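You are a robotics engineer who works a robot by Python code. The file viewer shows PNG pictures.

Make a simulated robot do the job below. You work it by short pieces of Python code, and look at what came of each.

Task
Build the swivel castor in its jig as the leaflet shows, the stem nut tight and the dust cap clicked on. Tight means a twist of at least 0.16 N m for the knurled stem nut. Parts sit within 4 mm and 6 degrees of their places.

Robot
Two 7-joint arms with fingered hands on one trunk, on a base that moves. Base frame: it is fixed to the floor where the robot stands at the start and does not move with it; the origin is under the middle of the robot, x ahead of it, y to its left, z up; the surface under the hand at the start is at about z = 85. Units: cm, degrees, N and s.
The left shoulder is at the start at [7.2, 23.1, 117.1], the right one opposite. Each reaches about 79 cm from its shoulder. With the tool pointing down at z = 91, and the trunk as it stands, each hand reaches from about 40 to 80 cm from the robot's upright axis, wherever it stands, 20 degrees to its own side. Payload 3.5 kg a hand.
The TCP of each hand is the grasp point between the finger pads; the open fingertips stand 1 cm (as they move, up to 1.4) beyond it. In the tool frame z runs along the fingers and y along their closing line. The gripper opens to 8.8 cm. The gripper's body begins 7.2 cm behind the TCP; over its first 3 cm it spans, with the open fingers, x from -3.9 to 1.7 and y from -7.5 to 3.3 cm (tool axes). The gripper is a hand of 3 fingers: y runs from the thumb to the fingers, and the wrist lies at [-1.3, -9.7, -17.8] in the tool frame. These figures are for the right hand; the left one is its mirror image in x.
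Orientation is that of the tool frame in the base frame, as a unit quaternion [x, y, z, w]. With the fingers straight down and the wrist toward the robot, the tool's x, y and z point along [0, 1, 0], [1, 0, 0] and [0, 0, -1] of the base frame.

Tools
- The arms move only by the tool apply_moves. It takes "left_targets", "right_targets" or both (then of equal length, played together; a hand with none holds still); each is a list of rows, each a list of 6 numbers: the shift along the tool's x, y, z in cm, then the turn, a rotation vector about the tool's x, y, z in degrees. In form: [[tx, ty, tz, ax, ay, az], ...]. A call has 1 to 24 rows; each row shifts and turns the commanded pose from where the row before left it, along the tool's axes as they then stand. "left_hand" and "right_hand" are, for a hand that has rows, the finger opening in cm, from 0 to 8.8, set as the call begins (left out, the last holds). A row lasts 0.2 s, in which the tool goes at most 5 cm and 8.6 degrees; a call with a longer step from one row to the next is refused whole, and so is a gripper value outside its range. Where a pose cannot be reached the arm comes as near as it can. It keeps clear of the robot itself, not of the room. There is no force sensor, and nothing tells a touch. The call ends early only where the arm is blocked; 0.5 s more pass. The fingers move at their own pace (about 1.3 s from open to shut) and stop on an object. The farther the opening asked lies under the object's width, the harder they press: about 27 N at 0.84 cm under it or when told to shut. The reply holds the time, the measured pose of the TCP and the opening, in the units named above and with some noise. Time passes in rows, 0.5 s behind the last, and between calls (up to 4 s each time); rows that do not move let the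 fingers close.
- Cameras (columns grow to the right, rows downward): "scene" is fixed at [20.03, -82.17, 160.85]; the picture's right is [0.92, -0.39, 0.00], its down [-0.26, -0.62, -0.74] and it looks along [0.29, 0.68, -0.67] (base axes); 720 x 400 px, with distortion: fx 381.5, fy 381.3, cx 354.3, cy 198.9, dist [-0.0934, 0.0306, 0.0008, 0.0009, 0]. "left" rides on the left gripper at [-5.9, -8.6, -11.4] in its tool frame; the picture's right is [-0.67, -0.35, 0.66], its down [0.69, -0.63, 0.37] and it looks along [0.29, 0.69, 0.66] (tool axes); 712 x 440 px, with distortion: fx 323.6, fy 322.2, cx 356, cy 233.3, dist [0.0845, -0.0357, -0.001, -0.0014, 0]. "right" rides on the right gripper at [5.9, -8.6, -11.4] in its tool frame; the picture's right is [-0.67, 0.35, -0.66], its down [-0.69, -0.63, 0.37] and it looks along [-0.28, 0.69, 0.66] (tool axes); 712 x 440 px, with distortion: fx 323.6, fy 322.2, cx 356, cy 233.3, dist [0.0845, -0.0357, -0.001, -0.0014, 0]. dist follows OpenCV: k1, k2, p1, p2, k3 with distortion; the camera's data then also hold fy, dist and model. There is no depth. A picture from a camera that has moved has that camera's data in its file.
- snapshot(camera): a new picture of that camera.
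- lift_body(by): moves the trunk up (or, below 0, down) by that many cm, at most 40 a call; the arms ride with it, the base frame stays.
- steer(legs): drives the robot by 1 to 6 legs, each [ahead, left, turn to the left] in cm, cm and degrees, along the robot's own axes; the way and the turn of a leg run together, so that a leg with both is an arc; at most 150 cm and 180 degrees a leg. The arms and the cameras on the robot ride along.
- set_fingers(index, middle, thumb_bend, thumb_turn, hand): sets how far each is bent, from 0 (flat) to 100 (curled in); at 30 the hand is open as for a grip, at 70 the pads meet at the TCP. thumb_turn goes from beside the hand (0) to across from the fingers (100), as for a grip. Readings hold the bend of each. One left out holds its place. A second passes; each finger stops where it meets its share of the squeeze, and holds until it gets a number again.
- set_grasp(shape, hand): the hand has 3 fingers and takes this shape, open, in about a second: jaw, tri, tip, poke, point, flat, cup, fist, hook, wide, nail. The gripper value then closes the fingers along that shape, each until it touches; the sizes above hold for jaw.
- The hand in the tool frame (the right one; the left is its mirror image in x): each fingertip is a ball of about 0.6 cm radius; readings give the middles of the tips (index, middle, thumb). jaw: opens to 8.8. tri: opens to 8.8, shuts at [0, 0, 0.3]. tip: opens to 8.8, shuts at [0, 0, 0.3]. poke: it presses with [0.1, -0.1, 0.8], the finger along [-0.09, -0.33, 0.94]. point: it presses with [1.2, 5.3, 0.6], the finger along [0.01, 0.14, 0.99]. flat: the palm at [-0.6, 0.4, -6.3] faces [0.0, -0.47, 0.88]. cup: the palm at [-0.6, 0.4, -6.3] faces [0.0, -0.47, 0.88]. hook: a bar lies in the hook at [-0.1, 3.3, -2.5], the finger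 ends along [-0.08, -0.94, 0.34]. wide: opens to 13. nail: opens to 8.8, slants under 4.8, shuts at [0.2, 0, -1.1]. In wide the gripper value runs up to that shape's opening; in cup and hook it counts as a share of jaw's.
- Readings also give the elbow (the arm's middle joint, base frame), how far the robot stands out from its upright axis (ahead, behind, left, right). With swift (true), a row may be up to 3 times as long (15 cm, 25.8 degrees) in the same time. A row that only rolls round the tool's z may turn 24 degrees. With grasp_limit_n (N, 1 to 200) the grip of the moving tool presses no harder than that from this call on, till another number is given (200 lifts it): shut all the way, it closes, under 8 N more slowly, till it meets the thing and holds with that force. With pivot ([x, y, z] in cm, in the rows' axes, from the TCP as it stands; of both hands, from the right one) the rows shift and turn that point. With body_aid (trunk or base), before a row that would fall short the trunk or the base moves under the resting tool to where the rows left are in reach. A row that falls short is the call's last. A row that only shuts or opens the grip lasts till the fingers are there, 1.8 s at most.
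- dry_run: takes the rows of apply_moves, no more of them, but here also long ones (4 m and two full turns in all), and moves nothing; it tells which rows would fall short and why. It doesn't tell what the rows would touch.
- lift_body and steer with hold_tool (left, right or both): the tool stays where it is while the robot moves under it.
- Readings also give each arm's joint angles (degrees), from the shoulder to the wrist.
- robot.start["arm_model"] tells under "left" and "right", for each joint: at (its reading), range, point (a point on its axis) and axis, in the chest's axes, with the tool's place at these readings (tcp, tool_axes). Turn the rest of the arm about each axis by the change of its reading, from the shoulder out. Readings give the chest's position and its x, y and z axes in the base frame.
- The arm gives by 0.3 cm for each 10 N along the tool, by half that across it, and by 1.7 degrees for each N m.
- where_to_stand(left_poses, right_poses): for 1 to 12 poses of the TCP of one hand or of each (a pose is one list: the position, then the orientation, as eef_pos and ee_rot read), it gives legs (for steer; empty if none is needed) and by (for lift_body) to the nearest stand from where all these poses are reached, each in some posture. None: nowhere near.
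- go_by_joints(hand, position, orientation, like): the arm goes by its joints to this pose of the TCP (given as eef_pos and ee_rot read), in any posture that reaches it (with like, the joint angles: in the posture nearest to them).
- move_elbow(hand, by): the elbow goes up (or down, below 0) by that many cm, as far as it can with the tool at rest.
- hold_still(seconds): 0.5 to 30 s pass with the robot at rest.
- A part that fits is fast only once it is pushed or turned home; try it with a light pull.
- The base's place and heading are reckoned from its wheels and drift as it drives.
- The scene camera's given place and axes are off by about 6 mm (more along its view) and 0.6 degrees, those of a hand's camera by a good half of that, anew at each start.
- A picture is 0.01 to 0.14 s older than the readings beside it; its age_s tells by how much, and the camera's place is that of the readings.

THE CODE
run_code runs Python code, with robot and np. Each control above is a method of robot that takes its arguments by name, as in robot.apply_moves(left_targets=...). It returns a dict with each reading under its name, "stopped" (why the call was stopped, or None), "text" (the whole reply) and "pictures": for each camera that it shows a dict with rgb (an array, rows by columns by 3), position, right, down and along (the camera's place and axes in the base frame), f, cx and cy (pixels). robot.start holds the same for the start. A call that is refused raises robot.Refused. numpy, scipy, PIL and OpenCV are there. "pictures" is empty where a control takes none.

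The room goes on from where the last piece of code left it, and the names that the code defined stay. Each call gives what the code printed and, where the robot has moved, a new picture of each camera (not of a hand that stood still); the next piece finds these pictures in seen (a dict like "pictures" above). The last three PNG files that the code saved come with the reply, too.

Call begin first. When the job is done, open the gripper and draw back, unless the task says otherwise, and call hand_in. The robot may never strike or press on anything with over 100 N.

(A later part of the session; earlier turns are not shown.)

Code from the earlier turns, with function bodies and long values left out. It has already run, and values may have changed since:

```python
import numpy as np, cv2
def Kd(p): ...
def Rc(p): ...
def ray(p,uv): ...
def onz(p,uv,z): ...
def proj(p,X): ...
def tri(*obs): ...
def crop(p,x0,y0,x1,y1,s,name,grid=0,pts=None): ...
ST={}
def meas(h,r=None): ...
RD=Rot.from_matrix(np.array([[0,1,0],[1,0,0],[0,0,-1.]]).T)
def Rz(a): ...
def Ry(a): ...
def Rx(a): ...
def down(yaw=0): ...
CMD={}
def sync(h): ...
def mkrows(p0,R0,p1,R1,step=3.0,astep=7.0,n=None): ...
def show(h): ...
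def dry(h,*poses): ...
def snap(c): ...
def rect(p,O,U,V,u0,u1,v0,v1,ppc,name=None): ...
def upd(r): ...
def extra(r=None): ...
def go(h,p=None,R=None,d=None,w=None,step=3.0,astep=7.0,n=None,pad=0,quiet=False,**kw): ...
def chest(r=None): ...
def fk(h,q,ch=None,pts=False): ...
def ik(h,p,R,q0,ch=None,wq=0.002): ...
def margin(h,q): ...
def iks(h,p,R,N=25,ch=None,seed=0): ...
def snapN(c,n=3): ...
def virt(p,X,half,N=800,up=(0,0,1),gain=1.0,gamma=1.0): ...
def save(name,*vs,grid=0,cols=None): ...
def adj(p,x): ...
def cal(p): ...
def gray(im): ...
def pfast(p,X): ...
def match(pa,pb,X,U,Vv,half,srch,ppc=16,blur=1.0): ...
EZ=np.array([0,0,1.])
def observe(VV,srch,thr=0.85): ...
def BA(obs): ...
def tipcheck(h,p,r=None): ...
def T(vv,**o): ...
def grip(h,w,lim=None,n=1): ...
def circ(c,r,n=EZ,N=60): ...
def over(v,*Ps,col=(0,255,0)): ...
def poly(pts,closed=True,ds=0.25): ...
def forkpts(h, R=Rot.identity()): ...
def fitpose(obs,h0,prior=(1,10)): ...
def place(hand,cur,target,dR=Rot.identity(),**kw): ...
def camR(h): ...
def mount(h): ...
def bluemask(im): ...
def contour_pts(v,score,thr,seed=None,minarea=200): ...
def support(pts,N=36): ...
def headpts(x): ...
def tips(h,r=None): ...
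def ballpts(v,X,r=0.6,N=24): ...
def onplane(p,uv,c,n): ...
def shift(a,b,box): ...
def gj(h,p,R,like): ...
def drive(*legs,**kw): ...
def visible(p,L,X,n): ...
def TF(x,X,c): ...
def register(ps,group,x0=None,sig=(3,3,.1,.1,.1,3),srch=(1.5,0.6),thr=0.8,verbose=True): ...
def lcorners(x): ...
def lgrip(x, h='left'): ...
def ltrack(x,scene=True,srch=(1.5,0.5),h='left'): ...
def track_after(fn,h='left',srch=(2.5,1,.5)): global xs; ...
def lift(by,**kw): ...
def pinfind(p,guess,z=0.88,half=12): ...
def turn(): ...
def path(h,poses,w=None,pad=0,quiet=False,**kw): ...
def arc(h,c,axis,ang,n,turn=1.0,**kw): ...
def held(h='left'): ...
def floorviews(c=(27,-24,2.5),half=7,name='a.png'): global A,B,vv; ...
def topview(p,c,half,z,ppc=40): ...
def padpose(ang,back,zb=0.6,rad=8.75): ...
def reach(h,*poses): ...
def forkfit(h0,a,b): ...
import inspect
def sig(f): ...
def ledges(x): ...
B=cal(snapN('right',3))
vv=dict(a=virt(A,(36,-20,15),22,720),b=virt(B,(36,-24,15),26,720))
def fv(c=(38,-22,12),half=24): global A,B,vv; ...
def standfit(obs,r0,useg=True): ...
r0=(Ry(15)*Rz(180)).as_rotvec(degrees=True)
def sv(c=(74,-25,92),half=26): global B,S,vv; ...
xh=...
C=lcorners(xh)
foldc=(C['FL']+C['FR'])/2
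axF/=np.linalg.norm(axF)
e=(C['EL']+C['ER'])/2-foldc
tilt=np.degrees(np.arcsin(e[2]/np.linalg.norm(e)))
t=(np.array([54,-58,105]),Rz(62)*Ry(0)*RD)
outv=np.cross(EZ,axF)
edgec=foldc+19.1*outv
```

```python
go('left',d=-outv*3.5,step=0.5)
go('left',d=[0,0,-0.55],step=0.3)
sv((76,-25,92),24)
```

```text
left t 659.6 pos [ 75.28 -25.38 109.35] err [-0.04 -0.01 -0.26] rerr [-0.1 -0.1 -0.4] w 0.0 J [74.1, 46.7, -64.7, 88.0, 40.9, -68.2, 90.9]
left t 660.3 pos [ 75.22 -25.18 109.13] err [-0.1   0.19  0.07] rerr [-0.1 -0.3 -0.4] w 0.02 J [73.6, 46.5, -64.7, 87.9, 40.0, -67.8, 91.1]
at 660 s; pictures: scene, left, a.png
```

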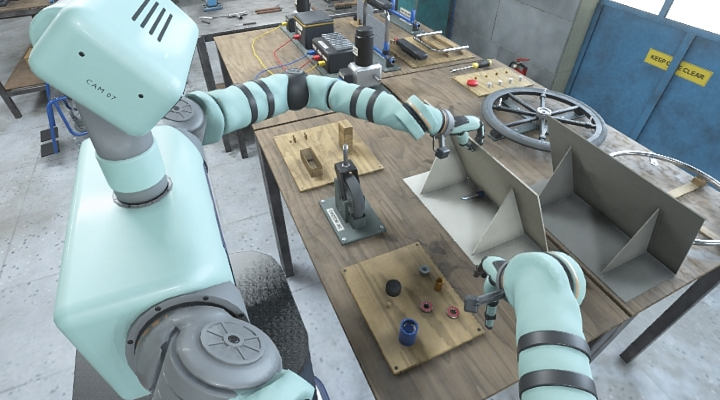

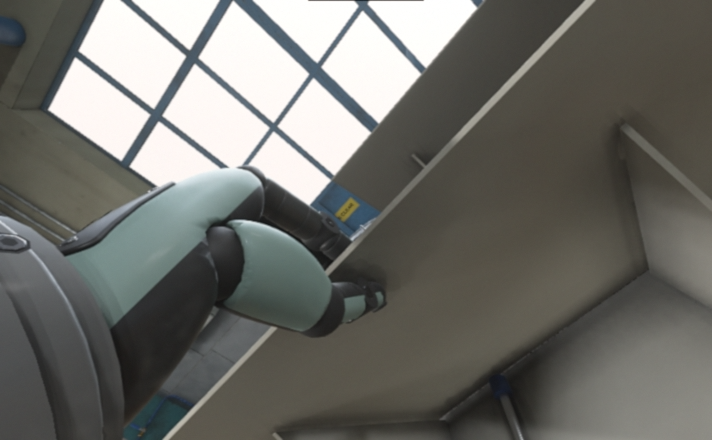

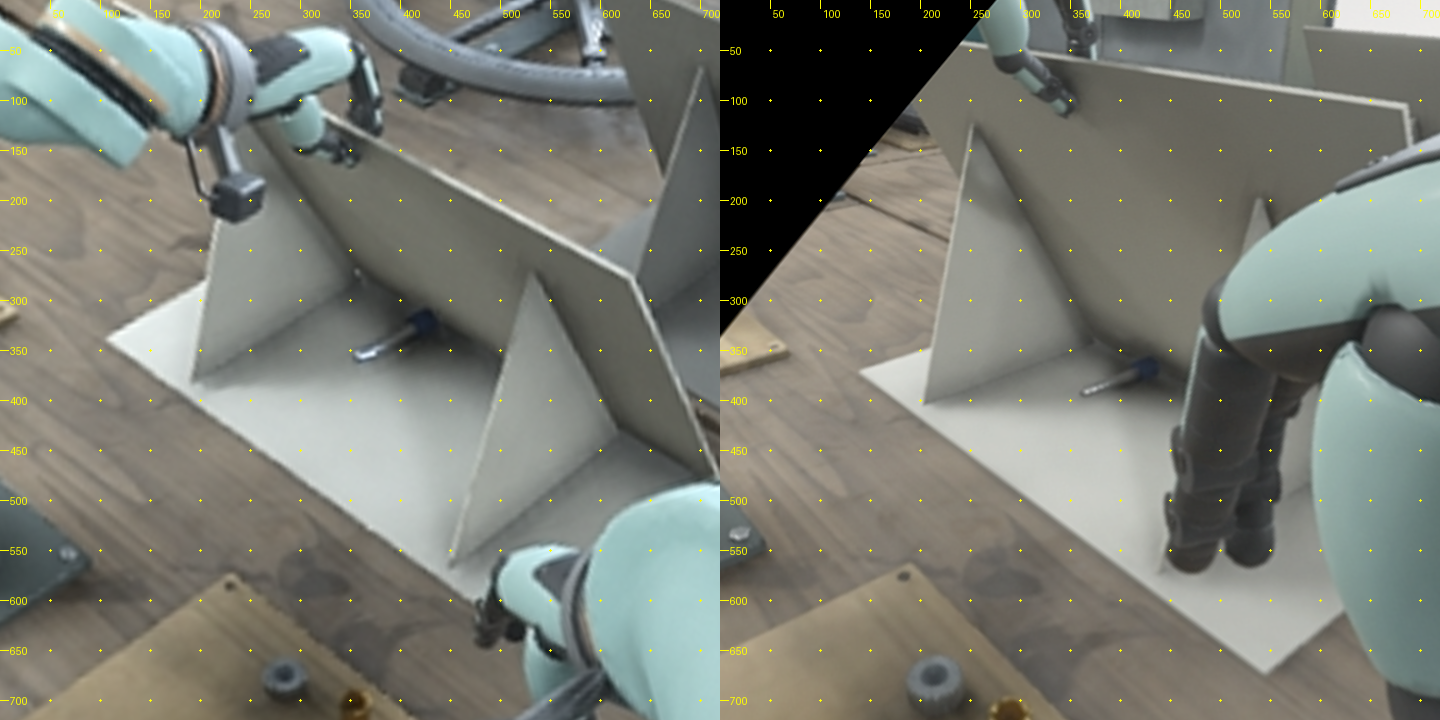

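```python
ER=onz(vv['b'],(140,371),85.2);EL=onz(vv['b'],(546,673),85.2);print(ER,EL)
axF=ER-EL;axF/=np.linalg.norm(axF);outv=np.cross(EZ,axF);edgec=(ER+EL)/2;edgec[2]=85
print(axF,edgec,(edgec-meas('left')[0])@outv)
go('left',d=[0,0,-0.22],step=0.3)
arc('left',edgec,axF,-6,10,turn=0.55)
upd(robot.hold_still(seconds=1.5))
held();print(ST['r']['left_elbow'])
sv((74,-25,92),24)
```

```text
[69.482 -4.435 85.2  ] [ 69.848 -46.357  85.2  ]
[-0.009  1.     0.   ] [ 69.665 -25.396  85.   ] 5.556925665388275
left t 660.9 pos [ 75.18 -25.43 109.07] err [-0.14 -0.06  0.23] rerr [-0.1 -0.3 -0.4] w 0.08 J [73.5, 46.4, -64.7, 87.7, 39.7, -67.5, 91.0]
left t 663.4 pos [ 72.58 -25.38 109.19] err [-0.22  0.01 -0.11] rerr [-0.2 -0.2 -0.1] w 0.02 J [70.6, 49.2, -64.4, 96.7, 35.1, -72.8, 98.0]
   tips [[-0.21, 0.5, 0.41], [1.01, 0.64, 0.29], [0.05, -0.55, 0.2]] w 0.02
[37.9, -0.98, 120.09]
at 665 s; pictures: scene, left, a.png
```

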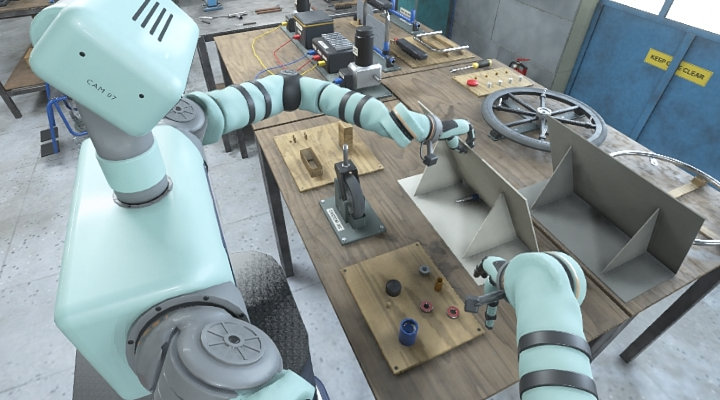

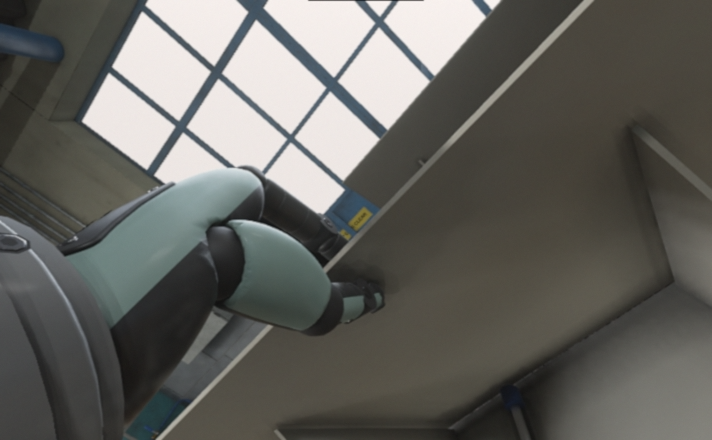

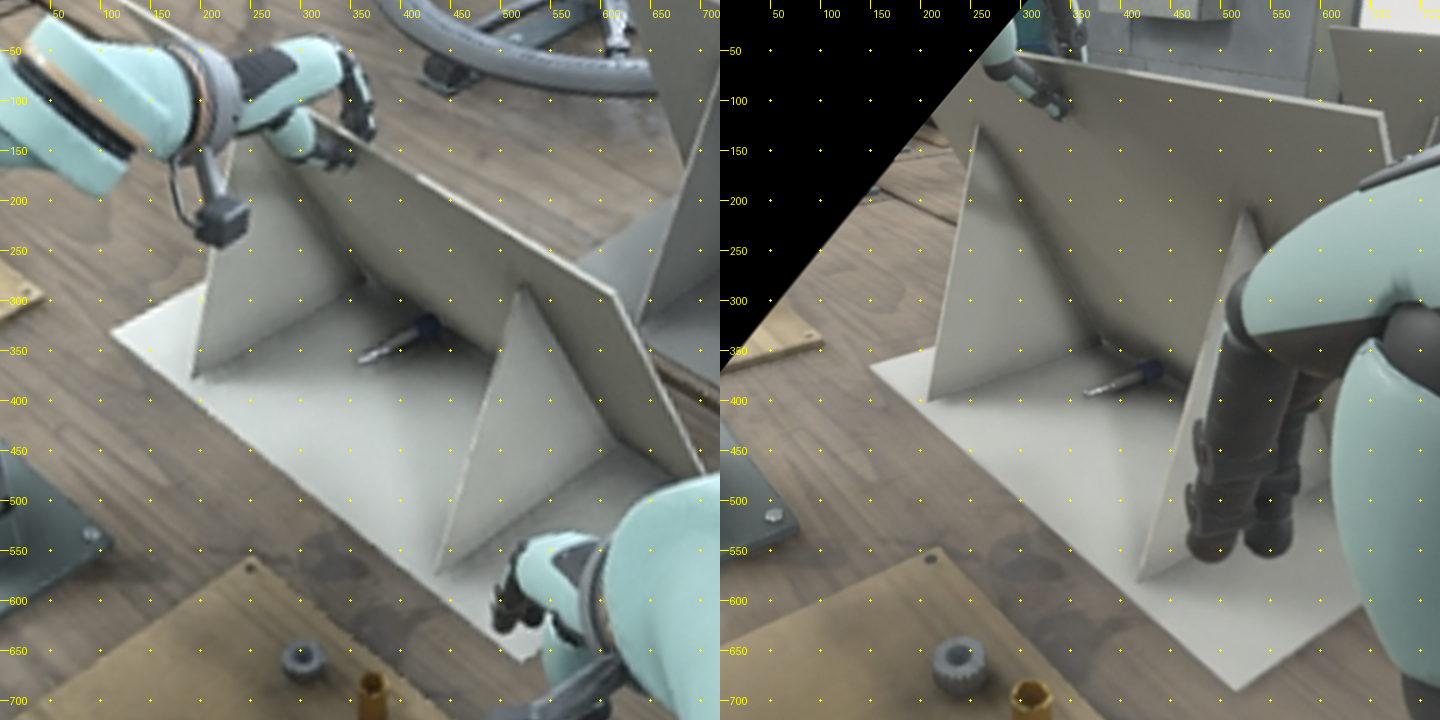

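```python
go('left',d=np.array([3.5,0,0.1]),step=0.5)
p=CMD['left'][0].copy();p[2]=108.62
go('left',p,step=0.3)
for i in range(3):
    go('left',d=[-0.6,0,0],R=Ry(-0.7)*CMD['left'][1],step=0.2)
held()
sv((74,-25,92),24)
```

```text
left t 666.9 pos [ 76.25 -25.24 109.14] err [-0.05  0.15 -0.26] rerr [-0.2 -0.   0. ] w 0.02 J [72.9, 45.4, -64.8, 86.3, 34.5, -66.0, 93.0]
left t 668.0 pos [ 76.1  -25.19 108.98] err [-0.2   0.2   0.36] rerr [-0.2 -0.5  0.1] w 0.03 J [72.4, 45.1, -64.7, 86.0, 33.5, -65.6, 93.3]
left t 668.8 pos [ 75.72 -25.35 108.91] err [0.02 0.04 0.29] rerr [ 0.  -0.1  0.1] w 0.02 J [71.6, 45.7, -64.4, 87.9, 32.7, -66.7, 94.2]
left t 669.9 pos [ 75.   -25.32 108.96] err [-0.1   0.07  0.34] rerr [-0.1 -0.2  0.1] w 0.02 J [71.7, 46.9, -65.2, 90.4, 32.1, -68.1, 96.6]
left t 670.8 pos [ 74.38 -25.52 108.95] err [-0.12 -0.13  0.33] rerr [-0.1 -0.4 -0.3] w 0.02 J [70.8, 47.5, -64.9, 92.3, 30.7, -68.7, 97.5]
   tips [[-0.39, 0.63, 0.4], [1.08, 0.64, 0.42], [0.0, -0.32, 0.13]] w 0.02
at 671 s; pictures: scene, left, a.png
```

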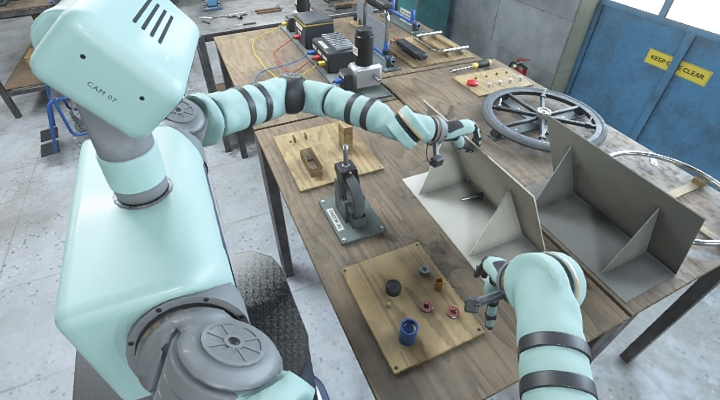

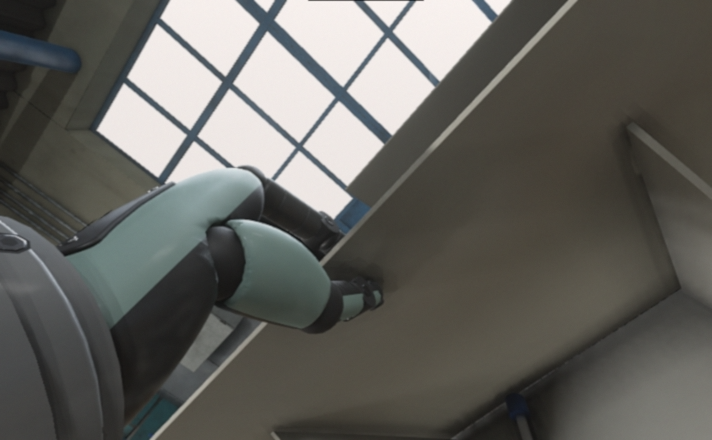

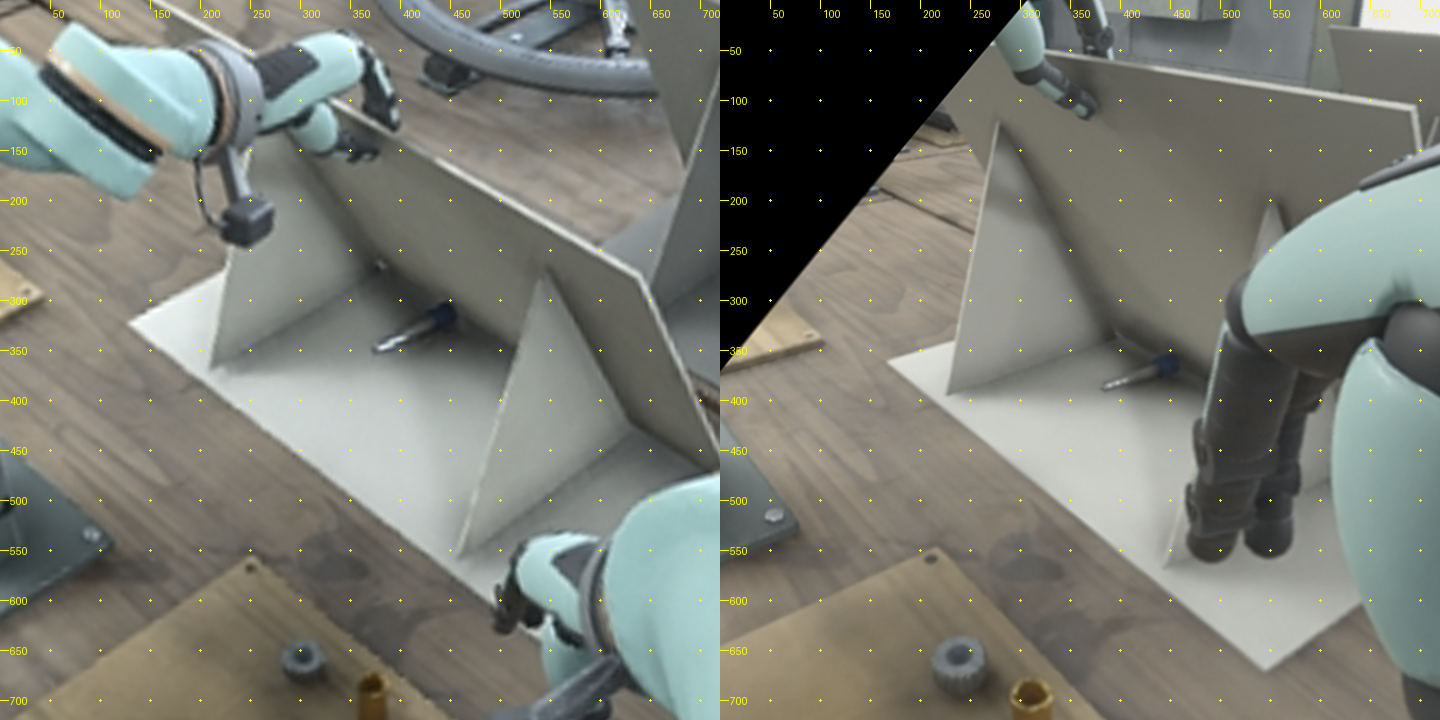

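```python
p=CMD['left'][0].copy();p[2]=109.35
go('left',p,step=0.3)
go('left',d=np.array([3.0,0,0]),R=Ry(-27)*RD,step=0.5,astep=1.5)
go('left',d=[0,0,-0.25])
grip('left',2.0,n=3)
dP=np.array([0.5,0,-0.866])
go('left',d=-dP*1.7,step=0.6)
sv((78,-25,98),22)
print(ST['r']['left_fingertips'])
```

```text
left t 672.4 pos [ 74.51 -25.32 109.11] err [ 0.01  0.07 -0.24] rerr [ 0.   0.  -0.2] w 0.02 J [71.2, 47.6, -64.6, 92.4, 31.9, -69.2, 96.9]
left t 673.9 pos [ 77.47 -25.34 109.21] err [-0.03  0.05 -0.14] rerr [-0.   0.   0.1] w 0.02 J [76.3, 43.8, -65.5, 80.0, 43.0, -63.7, 86.8]
left t 674.3 pos [ 77.43 -25.3  109.18] err [-0.07  0.09  0.08] rerr [-0.3 -0.1  0. ] w 0.02 J [76.1, 43.9, -65.4, 80.2, 42.6, -63.6, 87.0]
left t 676.1 pos [ 77.39 -25.44 108.95] err [-0.11 -0.05 -0.15] rerr [-0.2  0.   0. ] w 2.06 J [76.0, 43.7, -65.5, 80.0, 42.5, -63.5, 87.0]
[[-0.52, 1.65, 0.29], [0.87, 1.6, 0.35], [0.0, -1.67, 0.18]] [61.0, 61.0, 60.0, 100.0]
left t 677.1 pos [ 76.7  -25.42 110.46] err [ 0.05 -0.03 -0.11] rerr [-0.2  0.   0. ] w 2.06 J [77.6, 45.7, -66.2, 83.1, 44.8, -65.8, 88.4]
[[-0.52, 1.65, 0.29], [0.87, 1.6, 0.35], [0.0, -1.67, 0.18]]
at 677 s; pictures: scene, left, a.png
```

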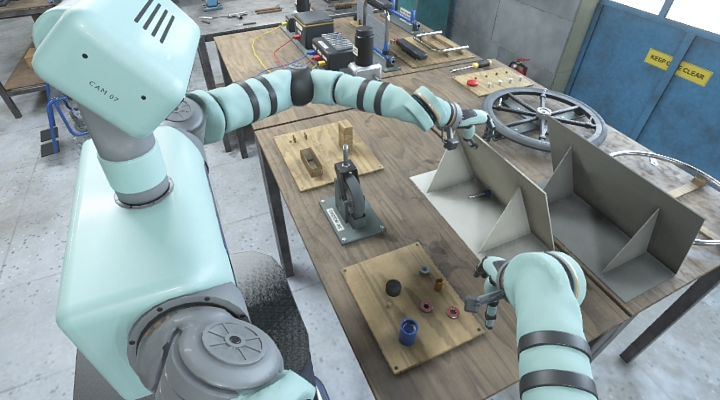

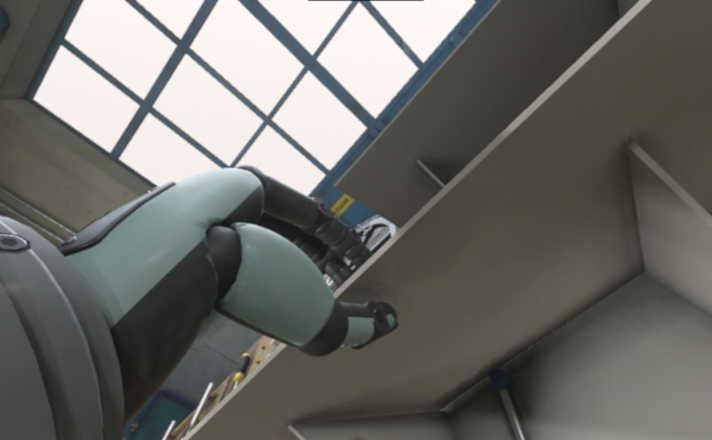

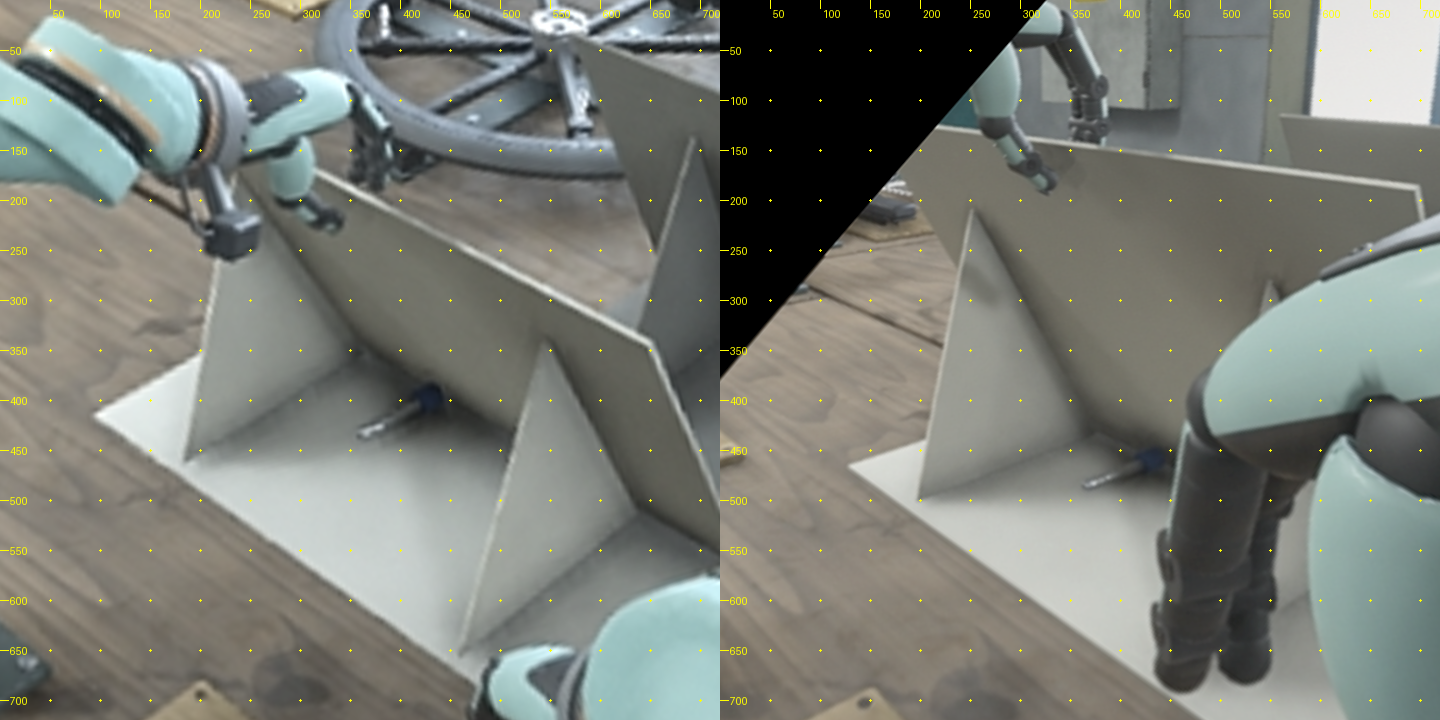

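```python
grip('left',0,lim=200,n=3)
def edge_now():
    global B
    B=cal(snapN('right',2));v=virt(B,(74,-25,92),24,720,gamma=.8);return v
va=edge_now()
go('left',d=[0,0,-0.6],step=0.3)
for i in range(3):
    go('left',d=[-0.6,0,0],R=Ry(-2)*CMD['left'][1],step=0.2)
held()
vb=edge_now();save('a.png',va,vb,grid=50)
```

```text
left t 679.1 pos [ 76.62 -25.38 110.44] err [-0.03  0.01 -0.13] rerr [-0.2  0.   0. ] w 0.0 J [77.5, 45.8, -66.2, 83.3, 44.8, -65.9, 88.5]
[[-0.56, 0.26, 0.38], [0.78, 0.47, 0.37], [-0.1, -0.54, 0.22]] [70.0, 71.0, 69.0, 100.0]
left t 679.7 pos [ 76.61 -25.33 110.38] err [-0.04  0.06  0.41] rerr [-0.2 -0.3  0.1] w 0.0 J [77.2, 45.6, -66.1, 83.0, 44.1, -65.5, 88.6]
left t 680.8 pos [ 75.94 -25.46 110.51] err [-0.11 -0.07  0.54] rerr [ 0.  -0.4 -0.3] w 0.0 J [75.8, 46.5, -65.6, 86.0, 40.7, -66.0, 90.8]
left t 681.6 pos [ 75.5  -25.34 110.42] err [0.05 0.05 0.45] rerr [ 0.  -0.3  0. ] w 0.0 J [74.4, 47.2, -65.0, 88.7, 37.6, -67.5, 93.4]
left t 682.7 pos [ 74.79 -25.31 110.57] err [-0.06  0.08  0.6 ] rerr [ 0.1 -0.2  0.3] w 0.0 J [73.0, 47.6, -64.5, 91.2, 34.4, -68.8, 95.8]
   tips [[-0.52, 0.4, 0.44], [0.75, 0.53, 0.31], [-0.04, -0.58, 0.02]] w 0.0
at 683 s; pictures: scene, left, a.png
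```

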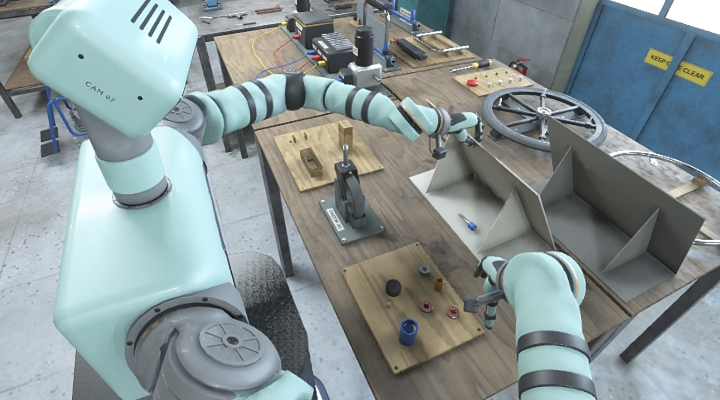

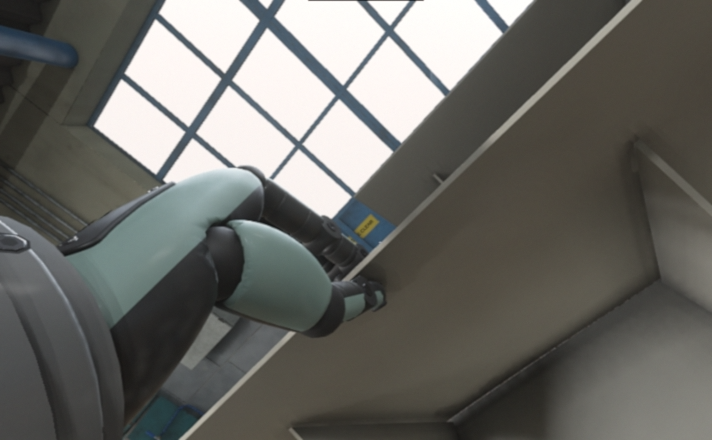

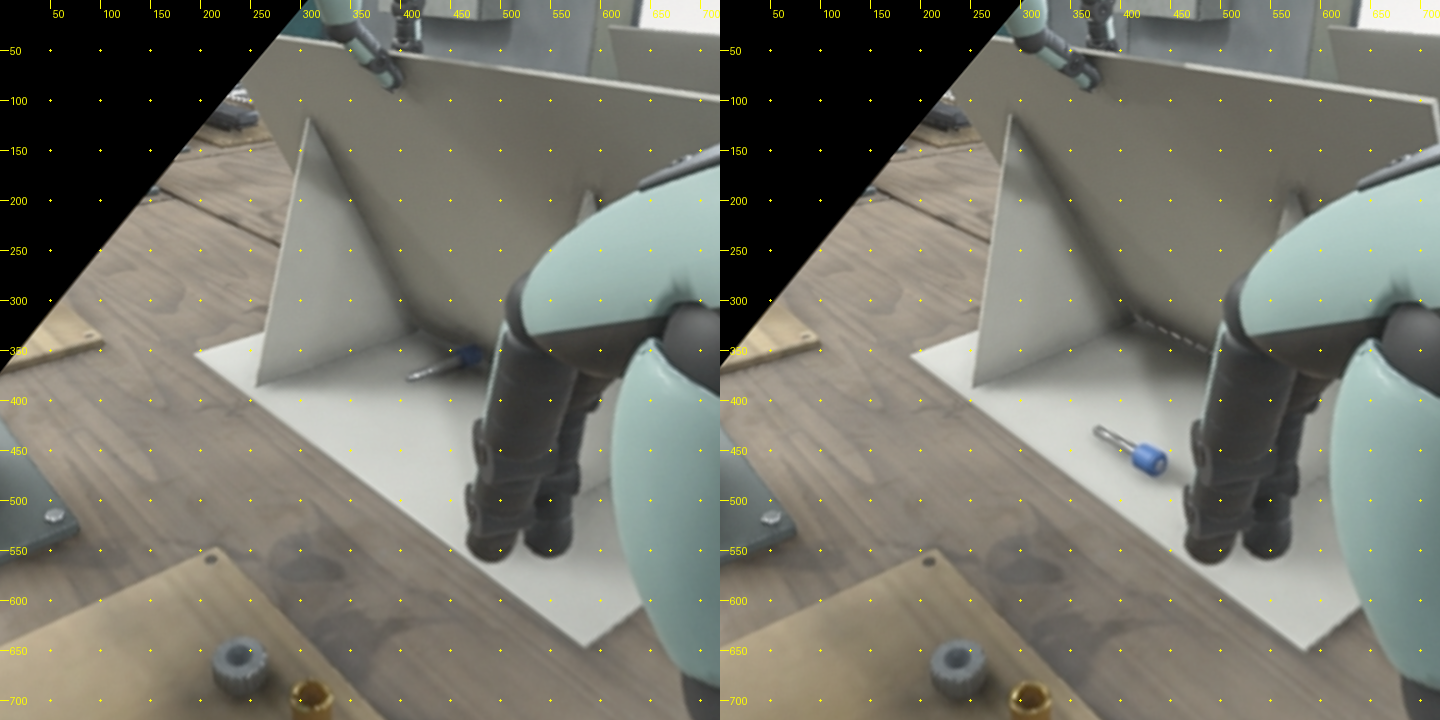

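```python
ims=[]
for i in range(4):
    upd(robot.hold_still(seconds=1.0));ims.append(virt(cal(snapN('scene',1)),(70,-22,86),22,480))
save('a.png',*ims,cols=4)
```

```text
at 688 s; pictures: scene, a.png
```

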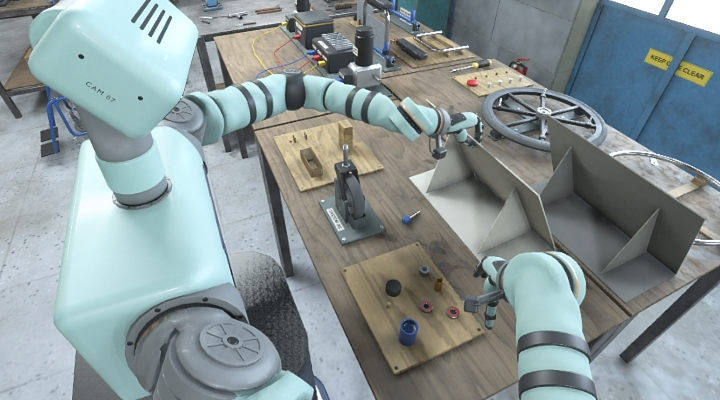

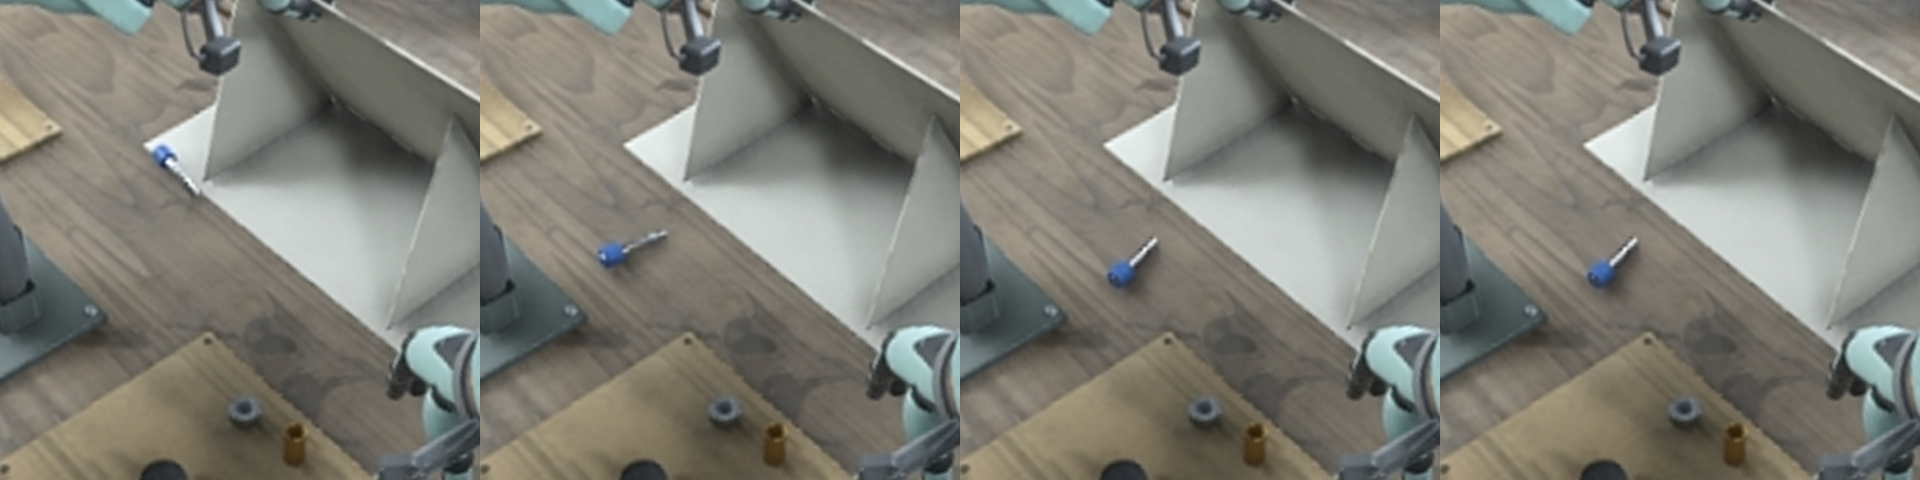

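```python
go('left',d=[1.6,0,0.35],R=Ry(6)*CMD['left'][1],step=0.25)
go('left',d=[0,0,0.25])
grip('left',4.0,n=3)
go('left',d=-dP*5,step=1.0)
go('left',(66,-20,120),Ry(-10)*RD,w=8.8)
t=(np.array([60,-36,101]),Rz(60)*RD)
if reach('right',t): go('right',*t)
A=cal(snapN('left',3));B=cal(snapN('right',3))
print(register([A,B],'j'))
vv=dict(a=virt(A,(62,-20,86),9,720),b=virt(B,(62,-20,86),9,720));save('a.png',*vv.values(),grid=50)
```

```text
left t 689.5 pos [ 76.39 -25.28 110.36] err [-0.06  0.11  0.04] rerr [-0.1 -0.1 -0.3] w 0.0 J [76.7, 45.8, -65.2, 83.9, 44.4, -66.2, 88.0]
left t 690.1 pos [ 76.38 -25.4  110.35] err [-0.07 -0.01 -0.22] rerr [ 0.1  0.  -0.2] w 0.0 J [76.8, 45.8, -65.2, 83.8, 44.6, -66.3, 87.9]
left t 692.1 pos [ 76.53 -25.35 110.28] err [ 0.08  0.04 -0.29] rerr [ 0.   0.  -0.1] w 3.99 J [76.8, 45.8, -65.2, 83.8, 44.8, -66.4, 87.9]
[[-0.51, 2.58, 0.34], [0.93, 2.56, 0.27], [0.04, -2.66, 0.27]] [52.0, 52.0, 53.0, 100.0]
left t 693.5 pos [ 73.88 -25.41 114.66] err [-0.07 -0.02 -0.24] rerr [ 0.   0.  -0.1] w 4.01 J [79.6, 50.2, -63.6, 91.8, 51.3, -73.6, 89.9]
left t 694.8 pos [ 66.01 -19.89 119.85] err [ 0.01  0.11 -0.15] rerr [ 0.1 -0.3 -0.2] w 8.56 J [86.0, 64.3, -60.0, 100.7, 86.7, -88.1, 83.1]
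right t 697.5 pos [ 60.07 -36.12 100.86] err [ 0.07 -0.12 -0.14] rerr [-0.   0.4  0.2] w 8.78 J [74.9, 31.4, -64.7, 84.7, 90.3, -65.1, 25.0]
j n 4 rms 0.27 x [-0.47 -0.14 -0.07 -0.03  0.03 -0.21] c [ 46.5 -12.8  86.2]
(array([-0.474, -0.14 , -0.075, -0.035,  0.031, -0.214]), array([ 46.537, -12.785,  86.231]))
at 698 s; pictures: scene, right, left, a.png
```

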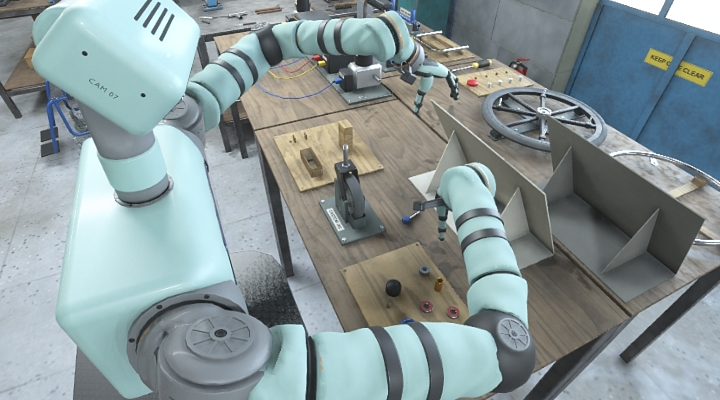

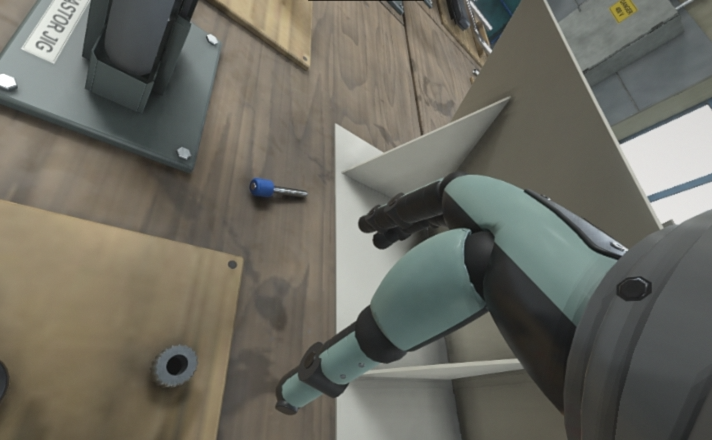

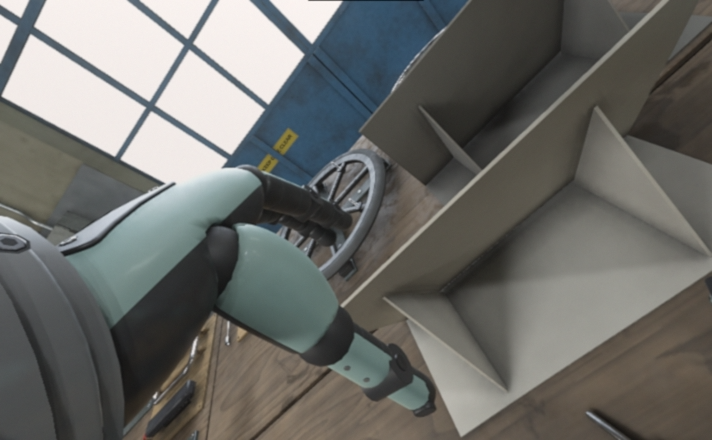

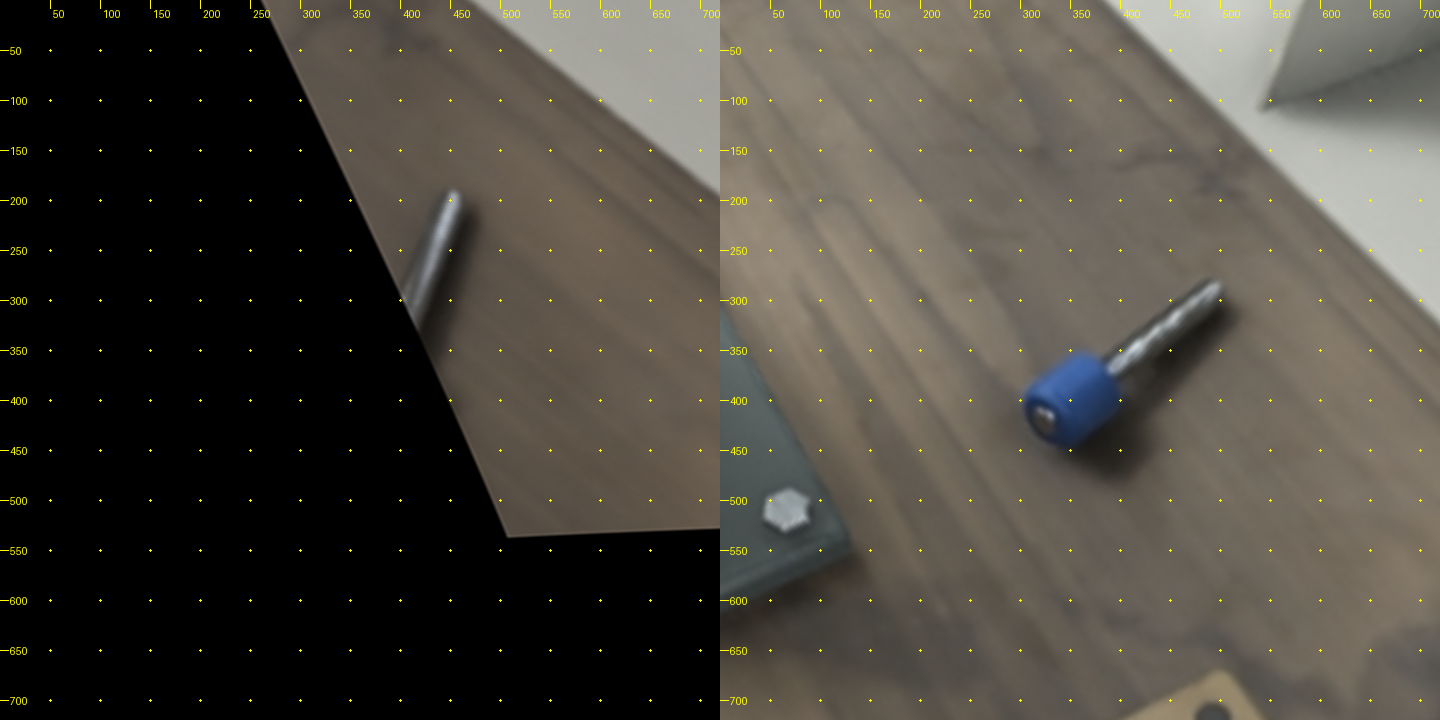

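```python
t=(np.array([52,-42,108]),down(90))
print(reach('right',t));go('right',*t)
# left camera looks at the right fingers along +x, from the robot side
tl=(np.array([43,-27,106]),Rz(-45)*Ry(-25)*RD)
print(reach('left',(np.array([50,-20,120]),Rz(-30)*Ry(-10)*RD),tl))
print(ST['r']['left_joint angles'],ST['r']['right_joint angles'])
for sh in ['tri','tip','nail','jaw']:
    upd(robot.set_grasp(shape=sh,hand='right'))
    for w in (3.0,1.7,0.7):
        r=upd(robot.apply_moves(right_targets=[[0.]*6]*3,right_hand=w));print(sh,w,r['right_gripper_width'],r['right_fingertips'],r['right_bend'])
```

```text
True
right t 699.1 pos [ 51.95 -41.98 107.7 ] err [-0.05  0.02 -0.3 ] rerr [-0.1  0.2  0. ] w 8.78 J [74.5, 45.3, -57.1, 101.0, 119.6, -77.5, -1.0]
left hand would fall short: row 2 (row 2: joint 4 at its end (1 is at the shoulder); short by 6.2 cm and 7.0 degrees; another posture of the arm reaches the last pose; with body_aid the robot looks for a place from which the rows are in reach)
False
[86.1, 64.2, -60.0, 100.5, 87.0, -88.2, 82.9] [74.5, 45.3, -57.1, 101.0, 119.6, -77.5, -1.0]
tri 3.0 2.99 [[0.74, 2.03, 0.35], [-0.67, 2.0, 0.26], [-0.01, -2.15, 0.22]] [57.0, 57.0, 56.0, 100.0]
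tri 1.7 1.72 [[0.69, 1.38, 0.35], [-0.66, 1.38, 0.29], [-0.04, -1.53, 0.22]] [63.0, 63.0, 63.0, 100.0]
tri 0.7 0.67 [[0.67, 0.92, 0.29], [-0.74, 0.92, 0.33], [-0.06, -0.97, 0.34]] [67.0, 67.0, 67.0, 100.0]
tip 3.0 3.01 [[-0.03, 2.12, 0.35], [-0.68, -0.29, -4.01], [-0.02, -2.09, 0.19]] [56.0, 93.0, 57.0, 100.0]
tip 1.7 1.38 [[0.04, 1.38, 0.32], [-0.68, -0.29, -4.01], [0.03, -1.38, 0.35]] [62.0, 93.0, 64.0, 100.0]
tip 0.7 0.53 [[0.12, 0.81, 0.32], [-0.68, -0.29, -4.01], [0.03, -0.96, 0.25]] [67.0, 93.0, 67.0, 100.0]
nail 3.0 2.98 [[0.09, 2.12, -1.14], [-0.74, -0.25, -3.78], [0.03, -2.16, -1.11]] [67.0, 93.0, 48.0, 100.0]
nail 1.7 1.85 [[0.24, 1.39, -1.04], [-0.74, -0.25, -3.78], [0.19, -1.53, -1.25]] [72.0, 93.0, 50.0, 100.0]
nail 0.7 0.78 [[0.35, 0.99, -1.19], [-0.72, -0.34, -4.03], [0.27, -0.98, -1.26]] [74.0, 93.0, 50.0, 100.0]
jaw 3.0 3.02 [[0.52, 1.99, 0.25], [-0.91, 2.17, 0.32], [-0.01, -2.26, 0.24]] [57.0, 56.0, 56.0, 100.0]
jaw 1.7 1.45 [[0.5, 1.51, 0.41], [-0.94, 1.44, 0.33], [0.06, -1.47, 0.25]] [62.0, 62.0, 63.0, 100.0]
jaw 0.7 0.7 [[0.51, 0.91, 0.29], [-0.86, 0.83, 0.34], [0.01, -1.02, 0.36]] [67.0, 67.0, 67.0, 100.0]
at 721 s; pictures: scene, right
```

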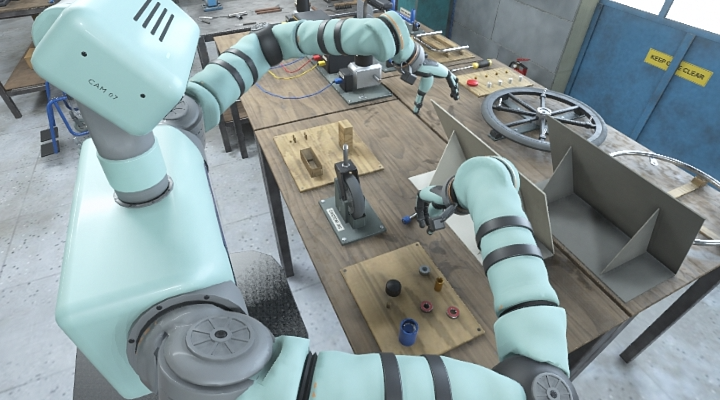

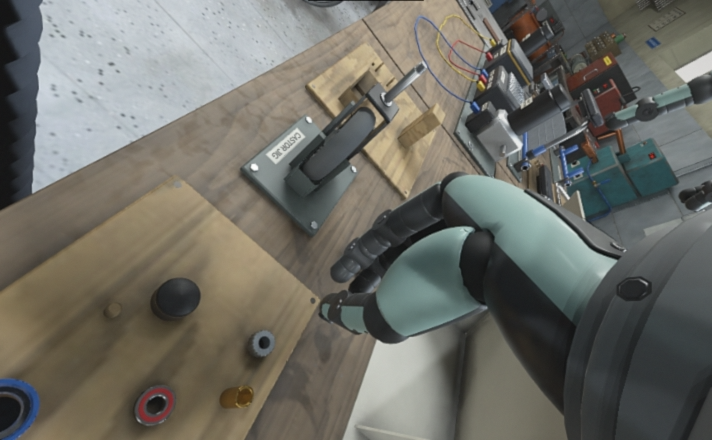

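```python
bx,by,_=ST['r']['robot x, y, heading']
qr=np.array(ST['r']['right_joint angles']);ql=np.array([50,60,-60,110,80,-90,80.])
Pp=[('right',(60.3,-21.3,86.2),down(112),qr),('right',(40,-12.85,93.1),Ry(-5.5)*down(90),qr),('left',(45,1,96),Rz(-35)*Ry(-15)*RD,ql)]
for b in [(8,-8),(5,-8),(2,-8),(5,0),(2,0),(5,-16)]:
    o=np.array([b[0]-bx,b[1]-by,0]);s=str(b)
    for h,p,R,q0 in Pp:
        q,e=ik(h,np.array(p)-o,R,q0);s+=' | %s e%.1f m%d'%(np.round(q).astype(int).tolist(),e,margin(h,q))
    print(s)
print(ST['r']['chest position'])
```

```text
(8, -8) | [59, 28, -51, 46, 128, -96, -66] e0.0 m35 | [45, 49, -60, 127, 81, -68, 6] e0.0 m17 | [37, 55, -57, 137, 37, -71, 73] e0.0 m6
(5, -8) | [69, 17, -49, 16, 130, -101, -79] e0.0 m13 | [48, 49, -60, 121, 86, -66, 0] e0.0 m23 | [39, 55, -56, 132, 40, -67, 69] e0.0 m12
(2, -8) | [72, 16, -62, 11, 140, -95, -84] e1.8 m9 | [51, 48, -60, 114, 90, -64, -5] e0.0 m29 | [42, 53, -56, 126, 42, -63, 65] e0.0 m18
(5, 0) | [68, 23, -50, 12, 135, -106, -85] e0.2 m10 | [42, 63, -56, 123, 95, -60, -15] e0.0 m20 | [47, 40, -63, 126, 38, -79, 79] e0.0 m18
(2, 0) | [70, 23, -59, 11, 140, -100, -88] e2.0 m9 | [45, 61, -56, 117, 100, -61, -19] e0.0 m27 | [49, 39, -62, 120, 40, -74, 75] e0.0 m23
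(5, -16) | [73, 8, -55, 12, 132, -93, -78] e0.5 m9 | [54, 35, -64, 113, 80, -69, 10] e0.0 m30 | [31, 70, -49, 132, 42, -50, 58] e0.0 m11
[7.0, -40.41, 123.58]
at 721 s; pictures: none, as the robot has not moved
```

```python
upd(robot.set_grasp(shape='tri',hand='right'))
go('right',(56,-64,110),down(70))
go('left',(58,-20,120),Rz(-20)*Ry(-10)*RD)
drive([0,34,0])
t=(np.array([61.5,-27,99]),down(95))
if reach('right',t): go('right',*t,w=4.0)
B=cal(snapN('right',4))
print(register([B],'j'))
vv=dict(b=virt(B,(62,-20,86),6,720));save('a.png',*vv.values(),grid=50)
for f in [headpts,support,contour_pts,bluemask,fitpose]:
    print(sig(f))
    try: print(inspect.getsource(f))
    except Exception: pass
```

```text
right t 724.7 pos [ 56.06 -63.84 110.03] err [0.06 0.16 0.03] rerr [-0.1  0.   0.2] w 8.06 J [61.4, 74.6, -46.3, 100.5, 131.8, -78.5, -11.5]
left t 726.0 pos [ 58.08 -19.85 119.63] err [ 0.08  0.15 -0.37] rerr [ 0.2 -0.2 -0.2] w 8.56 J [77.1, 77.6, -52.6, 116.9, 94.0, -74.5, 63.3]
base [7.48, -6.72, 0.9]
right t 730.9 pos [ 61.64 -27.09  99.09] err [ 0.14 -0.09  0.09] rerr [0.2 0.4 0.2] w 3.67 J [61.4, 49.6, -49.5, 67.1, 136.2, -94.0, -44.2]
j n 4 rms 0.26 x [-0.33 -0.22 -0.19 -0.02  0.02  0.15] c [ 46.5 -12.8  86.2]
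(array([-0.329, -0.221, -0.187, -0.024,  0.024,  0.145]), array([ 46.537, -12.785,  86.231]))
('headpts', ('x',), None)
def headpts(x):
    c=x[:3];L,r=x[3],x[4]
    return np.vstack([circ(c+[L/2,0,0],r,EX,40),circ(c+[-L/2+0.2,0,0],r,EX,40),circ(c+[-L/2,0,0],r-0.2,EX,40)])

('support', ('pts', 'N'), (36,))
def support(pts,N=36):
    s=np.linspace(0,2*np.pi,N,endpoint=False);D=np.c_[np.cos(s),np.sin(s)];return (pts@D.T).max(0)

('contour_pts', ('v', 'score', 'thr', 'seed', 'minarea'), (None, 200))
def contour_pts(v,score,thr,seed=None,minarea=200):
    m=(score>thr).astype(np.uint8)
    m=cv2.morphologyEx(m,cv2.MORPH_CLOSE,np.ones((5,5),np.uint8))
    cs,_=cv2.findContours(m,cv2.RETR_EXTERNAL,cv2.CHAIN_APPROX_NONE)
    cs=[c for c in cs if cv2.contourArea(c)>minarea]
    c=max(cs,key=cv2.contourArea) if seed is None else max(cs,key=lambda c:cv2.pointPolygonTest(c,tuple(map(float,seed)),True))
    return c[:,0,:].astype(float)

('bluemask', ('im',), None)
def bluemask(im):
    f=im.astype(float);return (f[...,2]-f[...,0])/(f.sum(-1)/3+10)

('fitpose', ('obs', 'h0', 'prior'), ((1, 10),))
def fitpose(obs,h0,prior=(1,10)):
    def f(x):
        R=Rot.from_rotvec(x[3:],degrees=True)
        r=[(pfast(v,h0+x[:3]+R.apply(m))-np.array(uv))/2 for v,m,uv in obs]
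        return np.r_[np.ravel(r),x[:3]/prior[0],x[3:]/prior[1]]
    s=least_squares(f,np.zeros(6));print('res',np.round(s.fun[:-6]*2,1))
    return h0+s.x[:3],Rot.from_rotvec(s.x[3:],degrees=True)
at 731 s; pictures: scene, right, left, a.png
```

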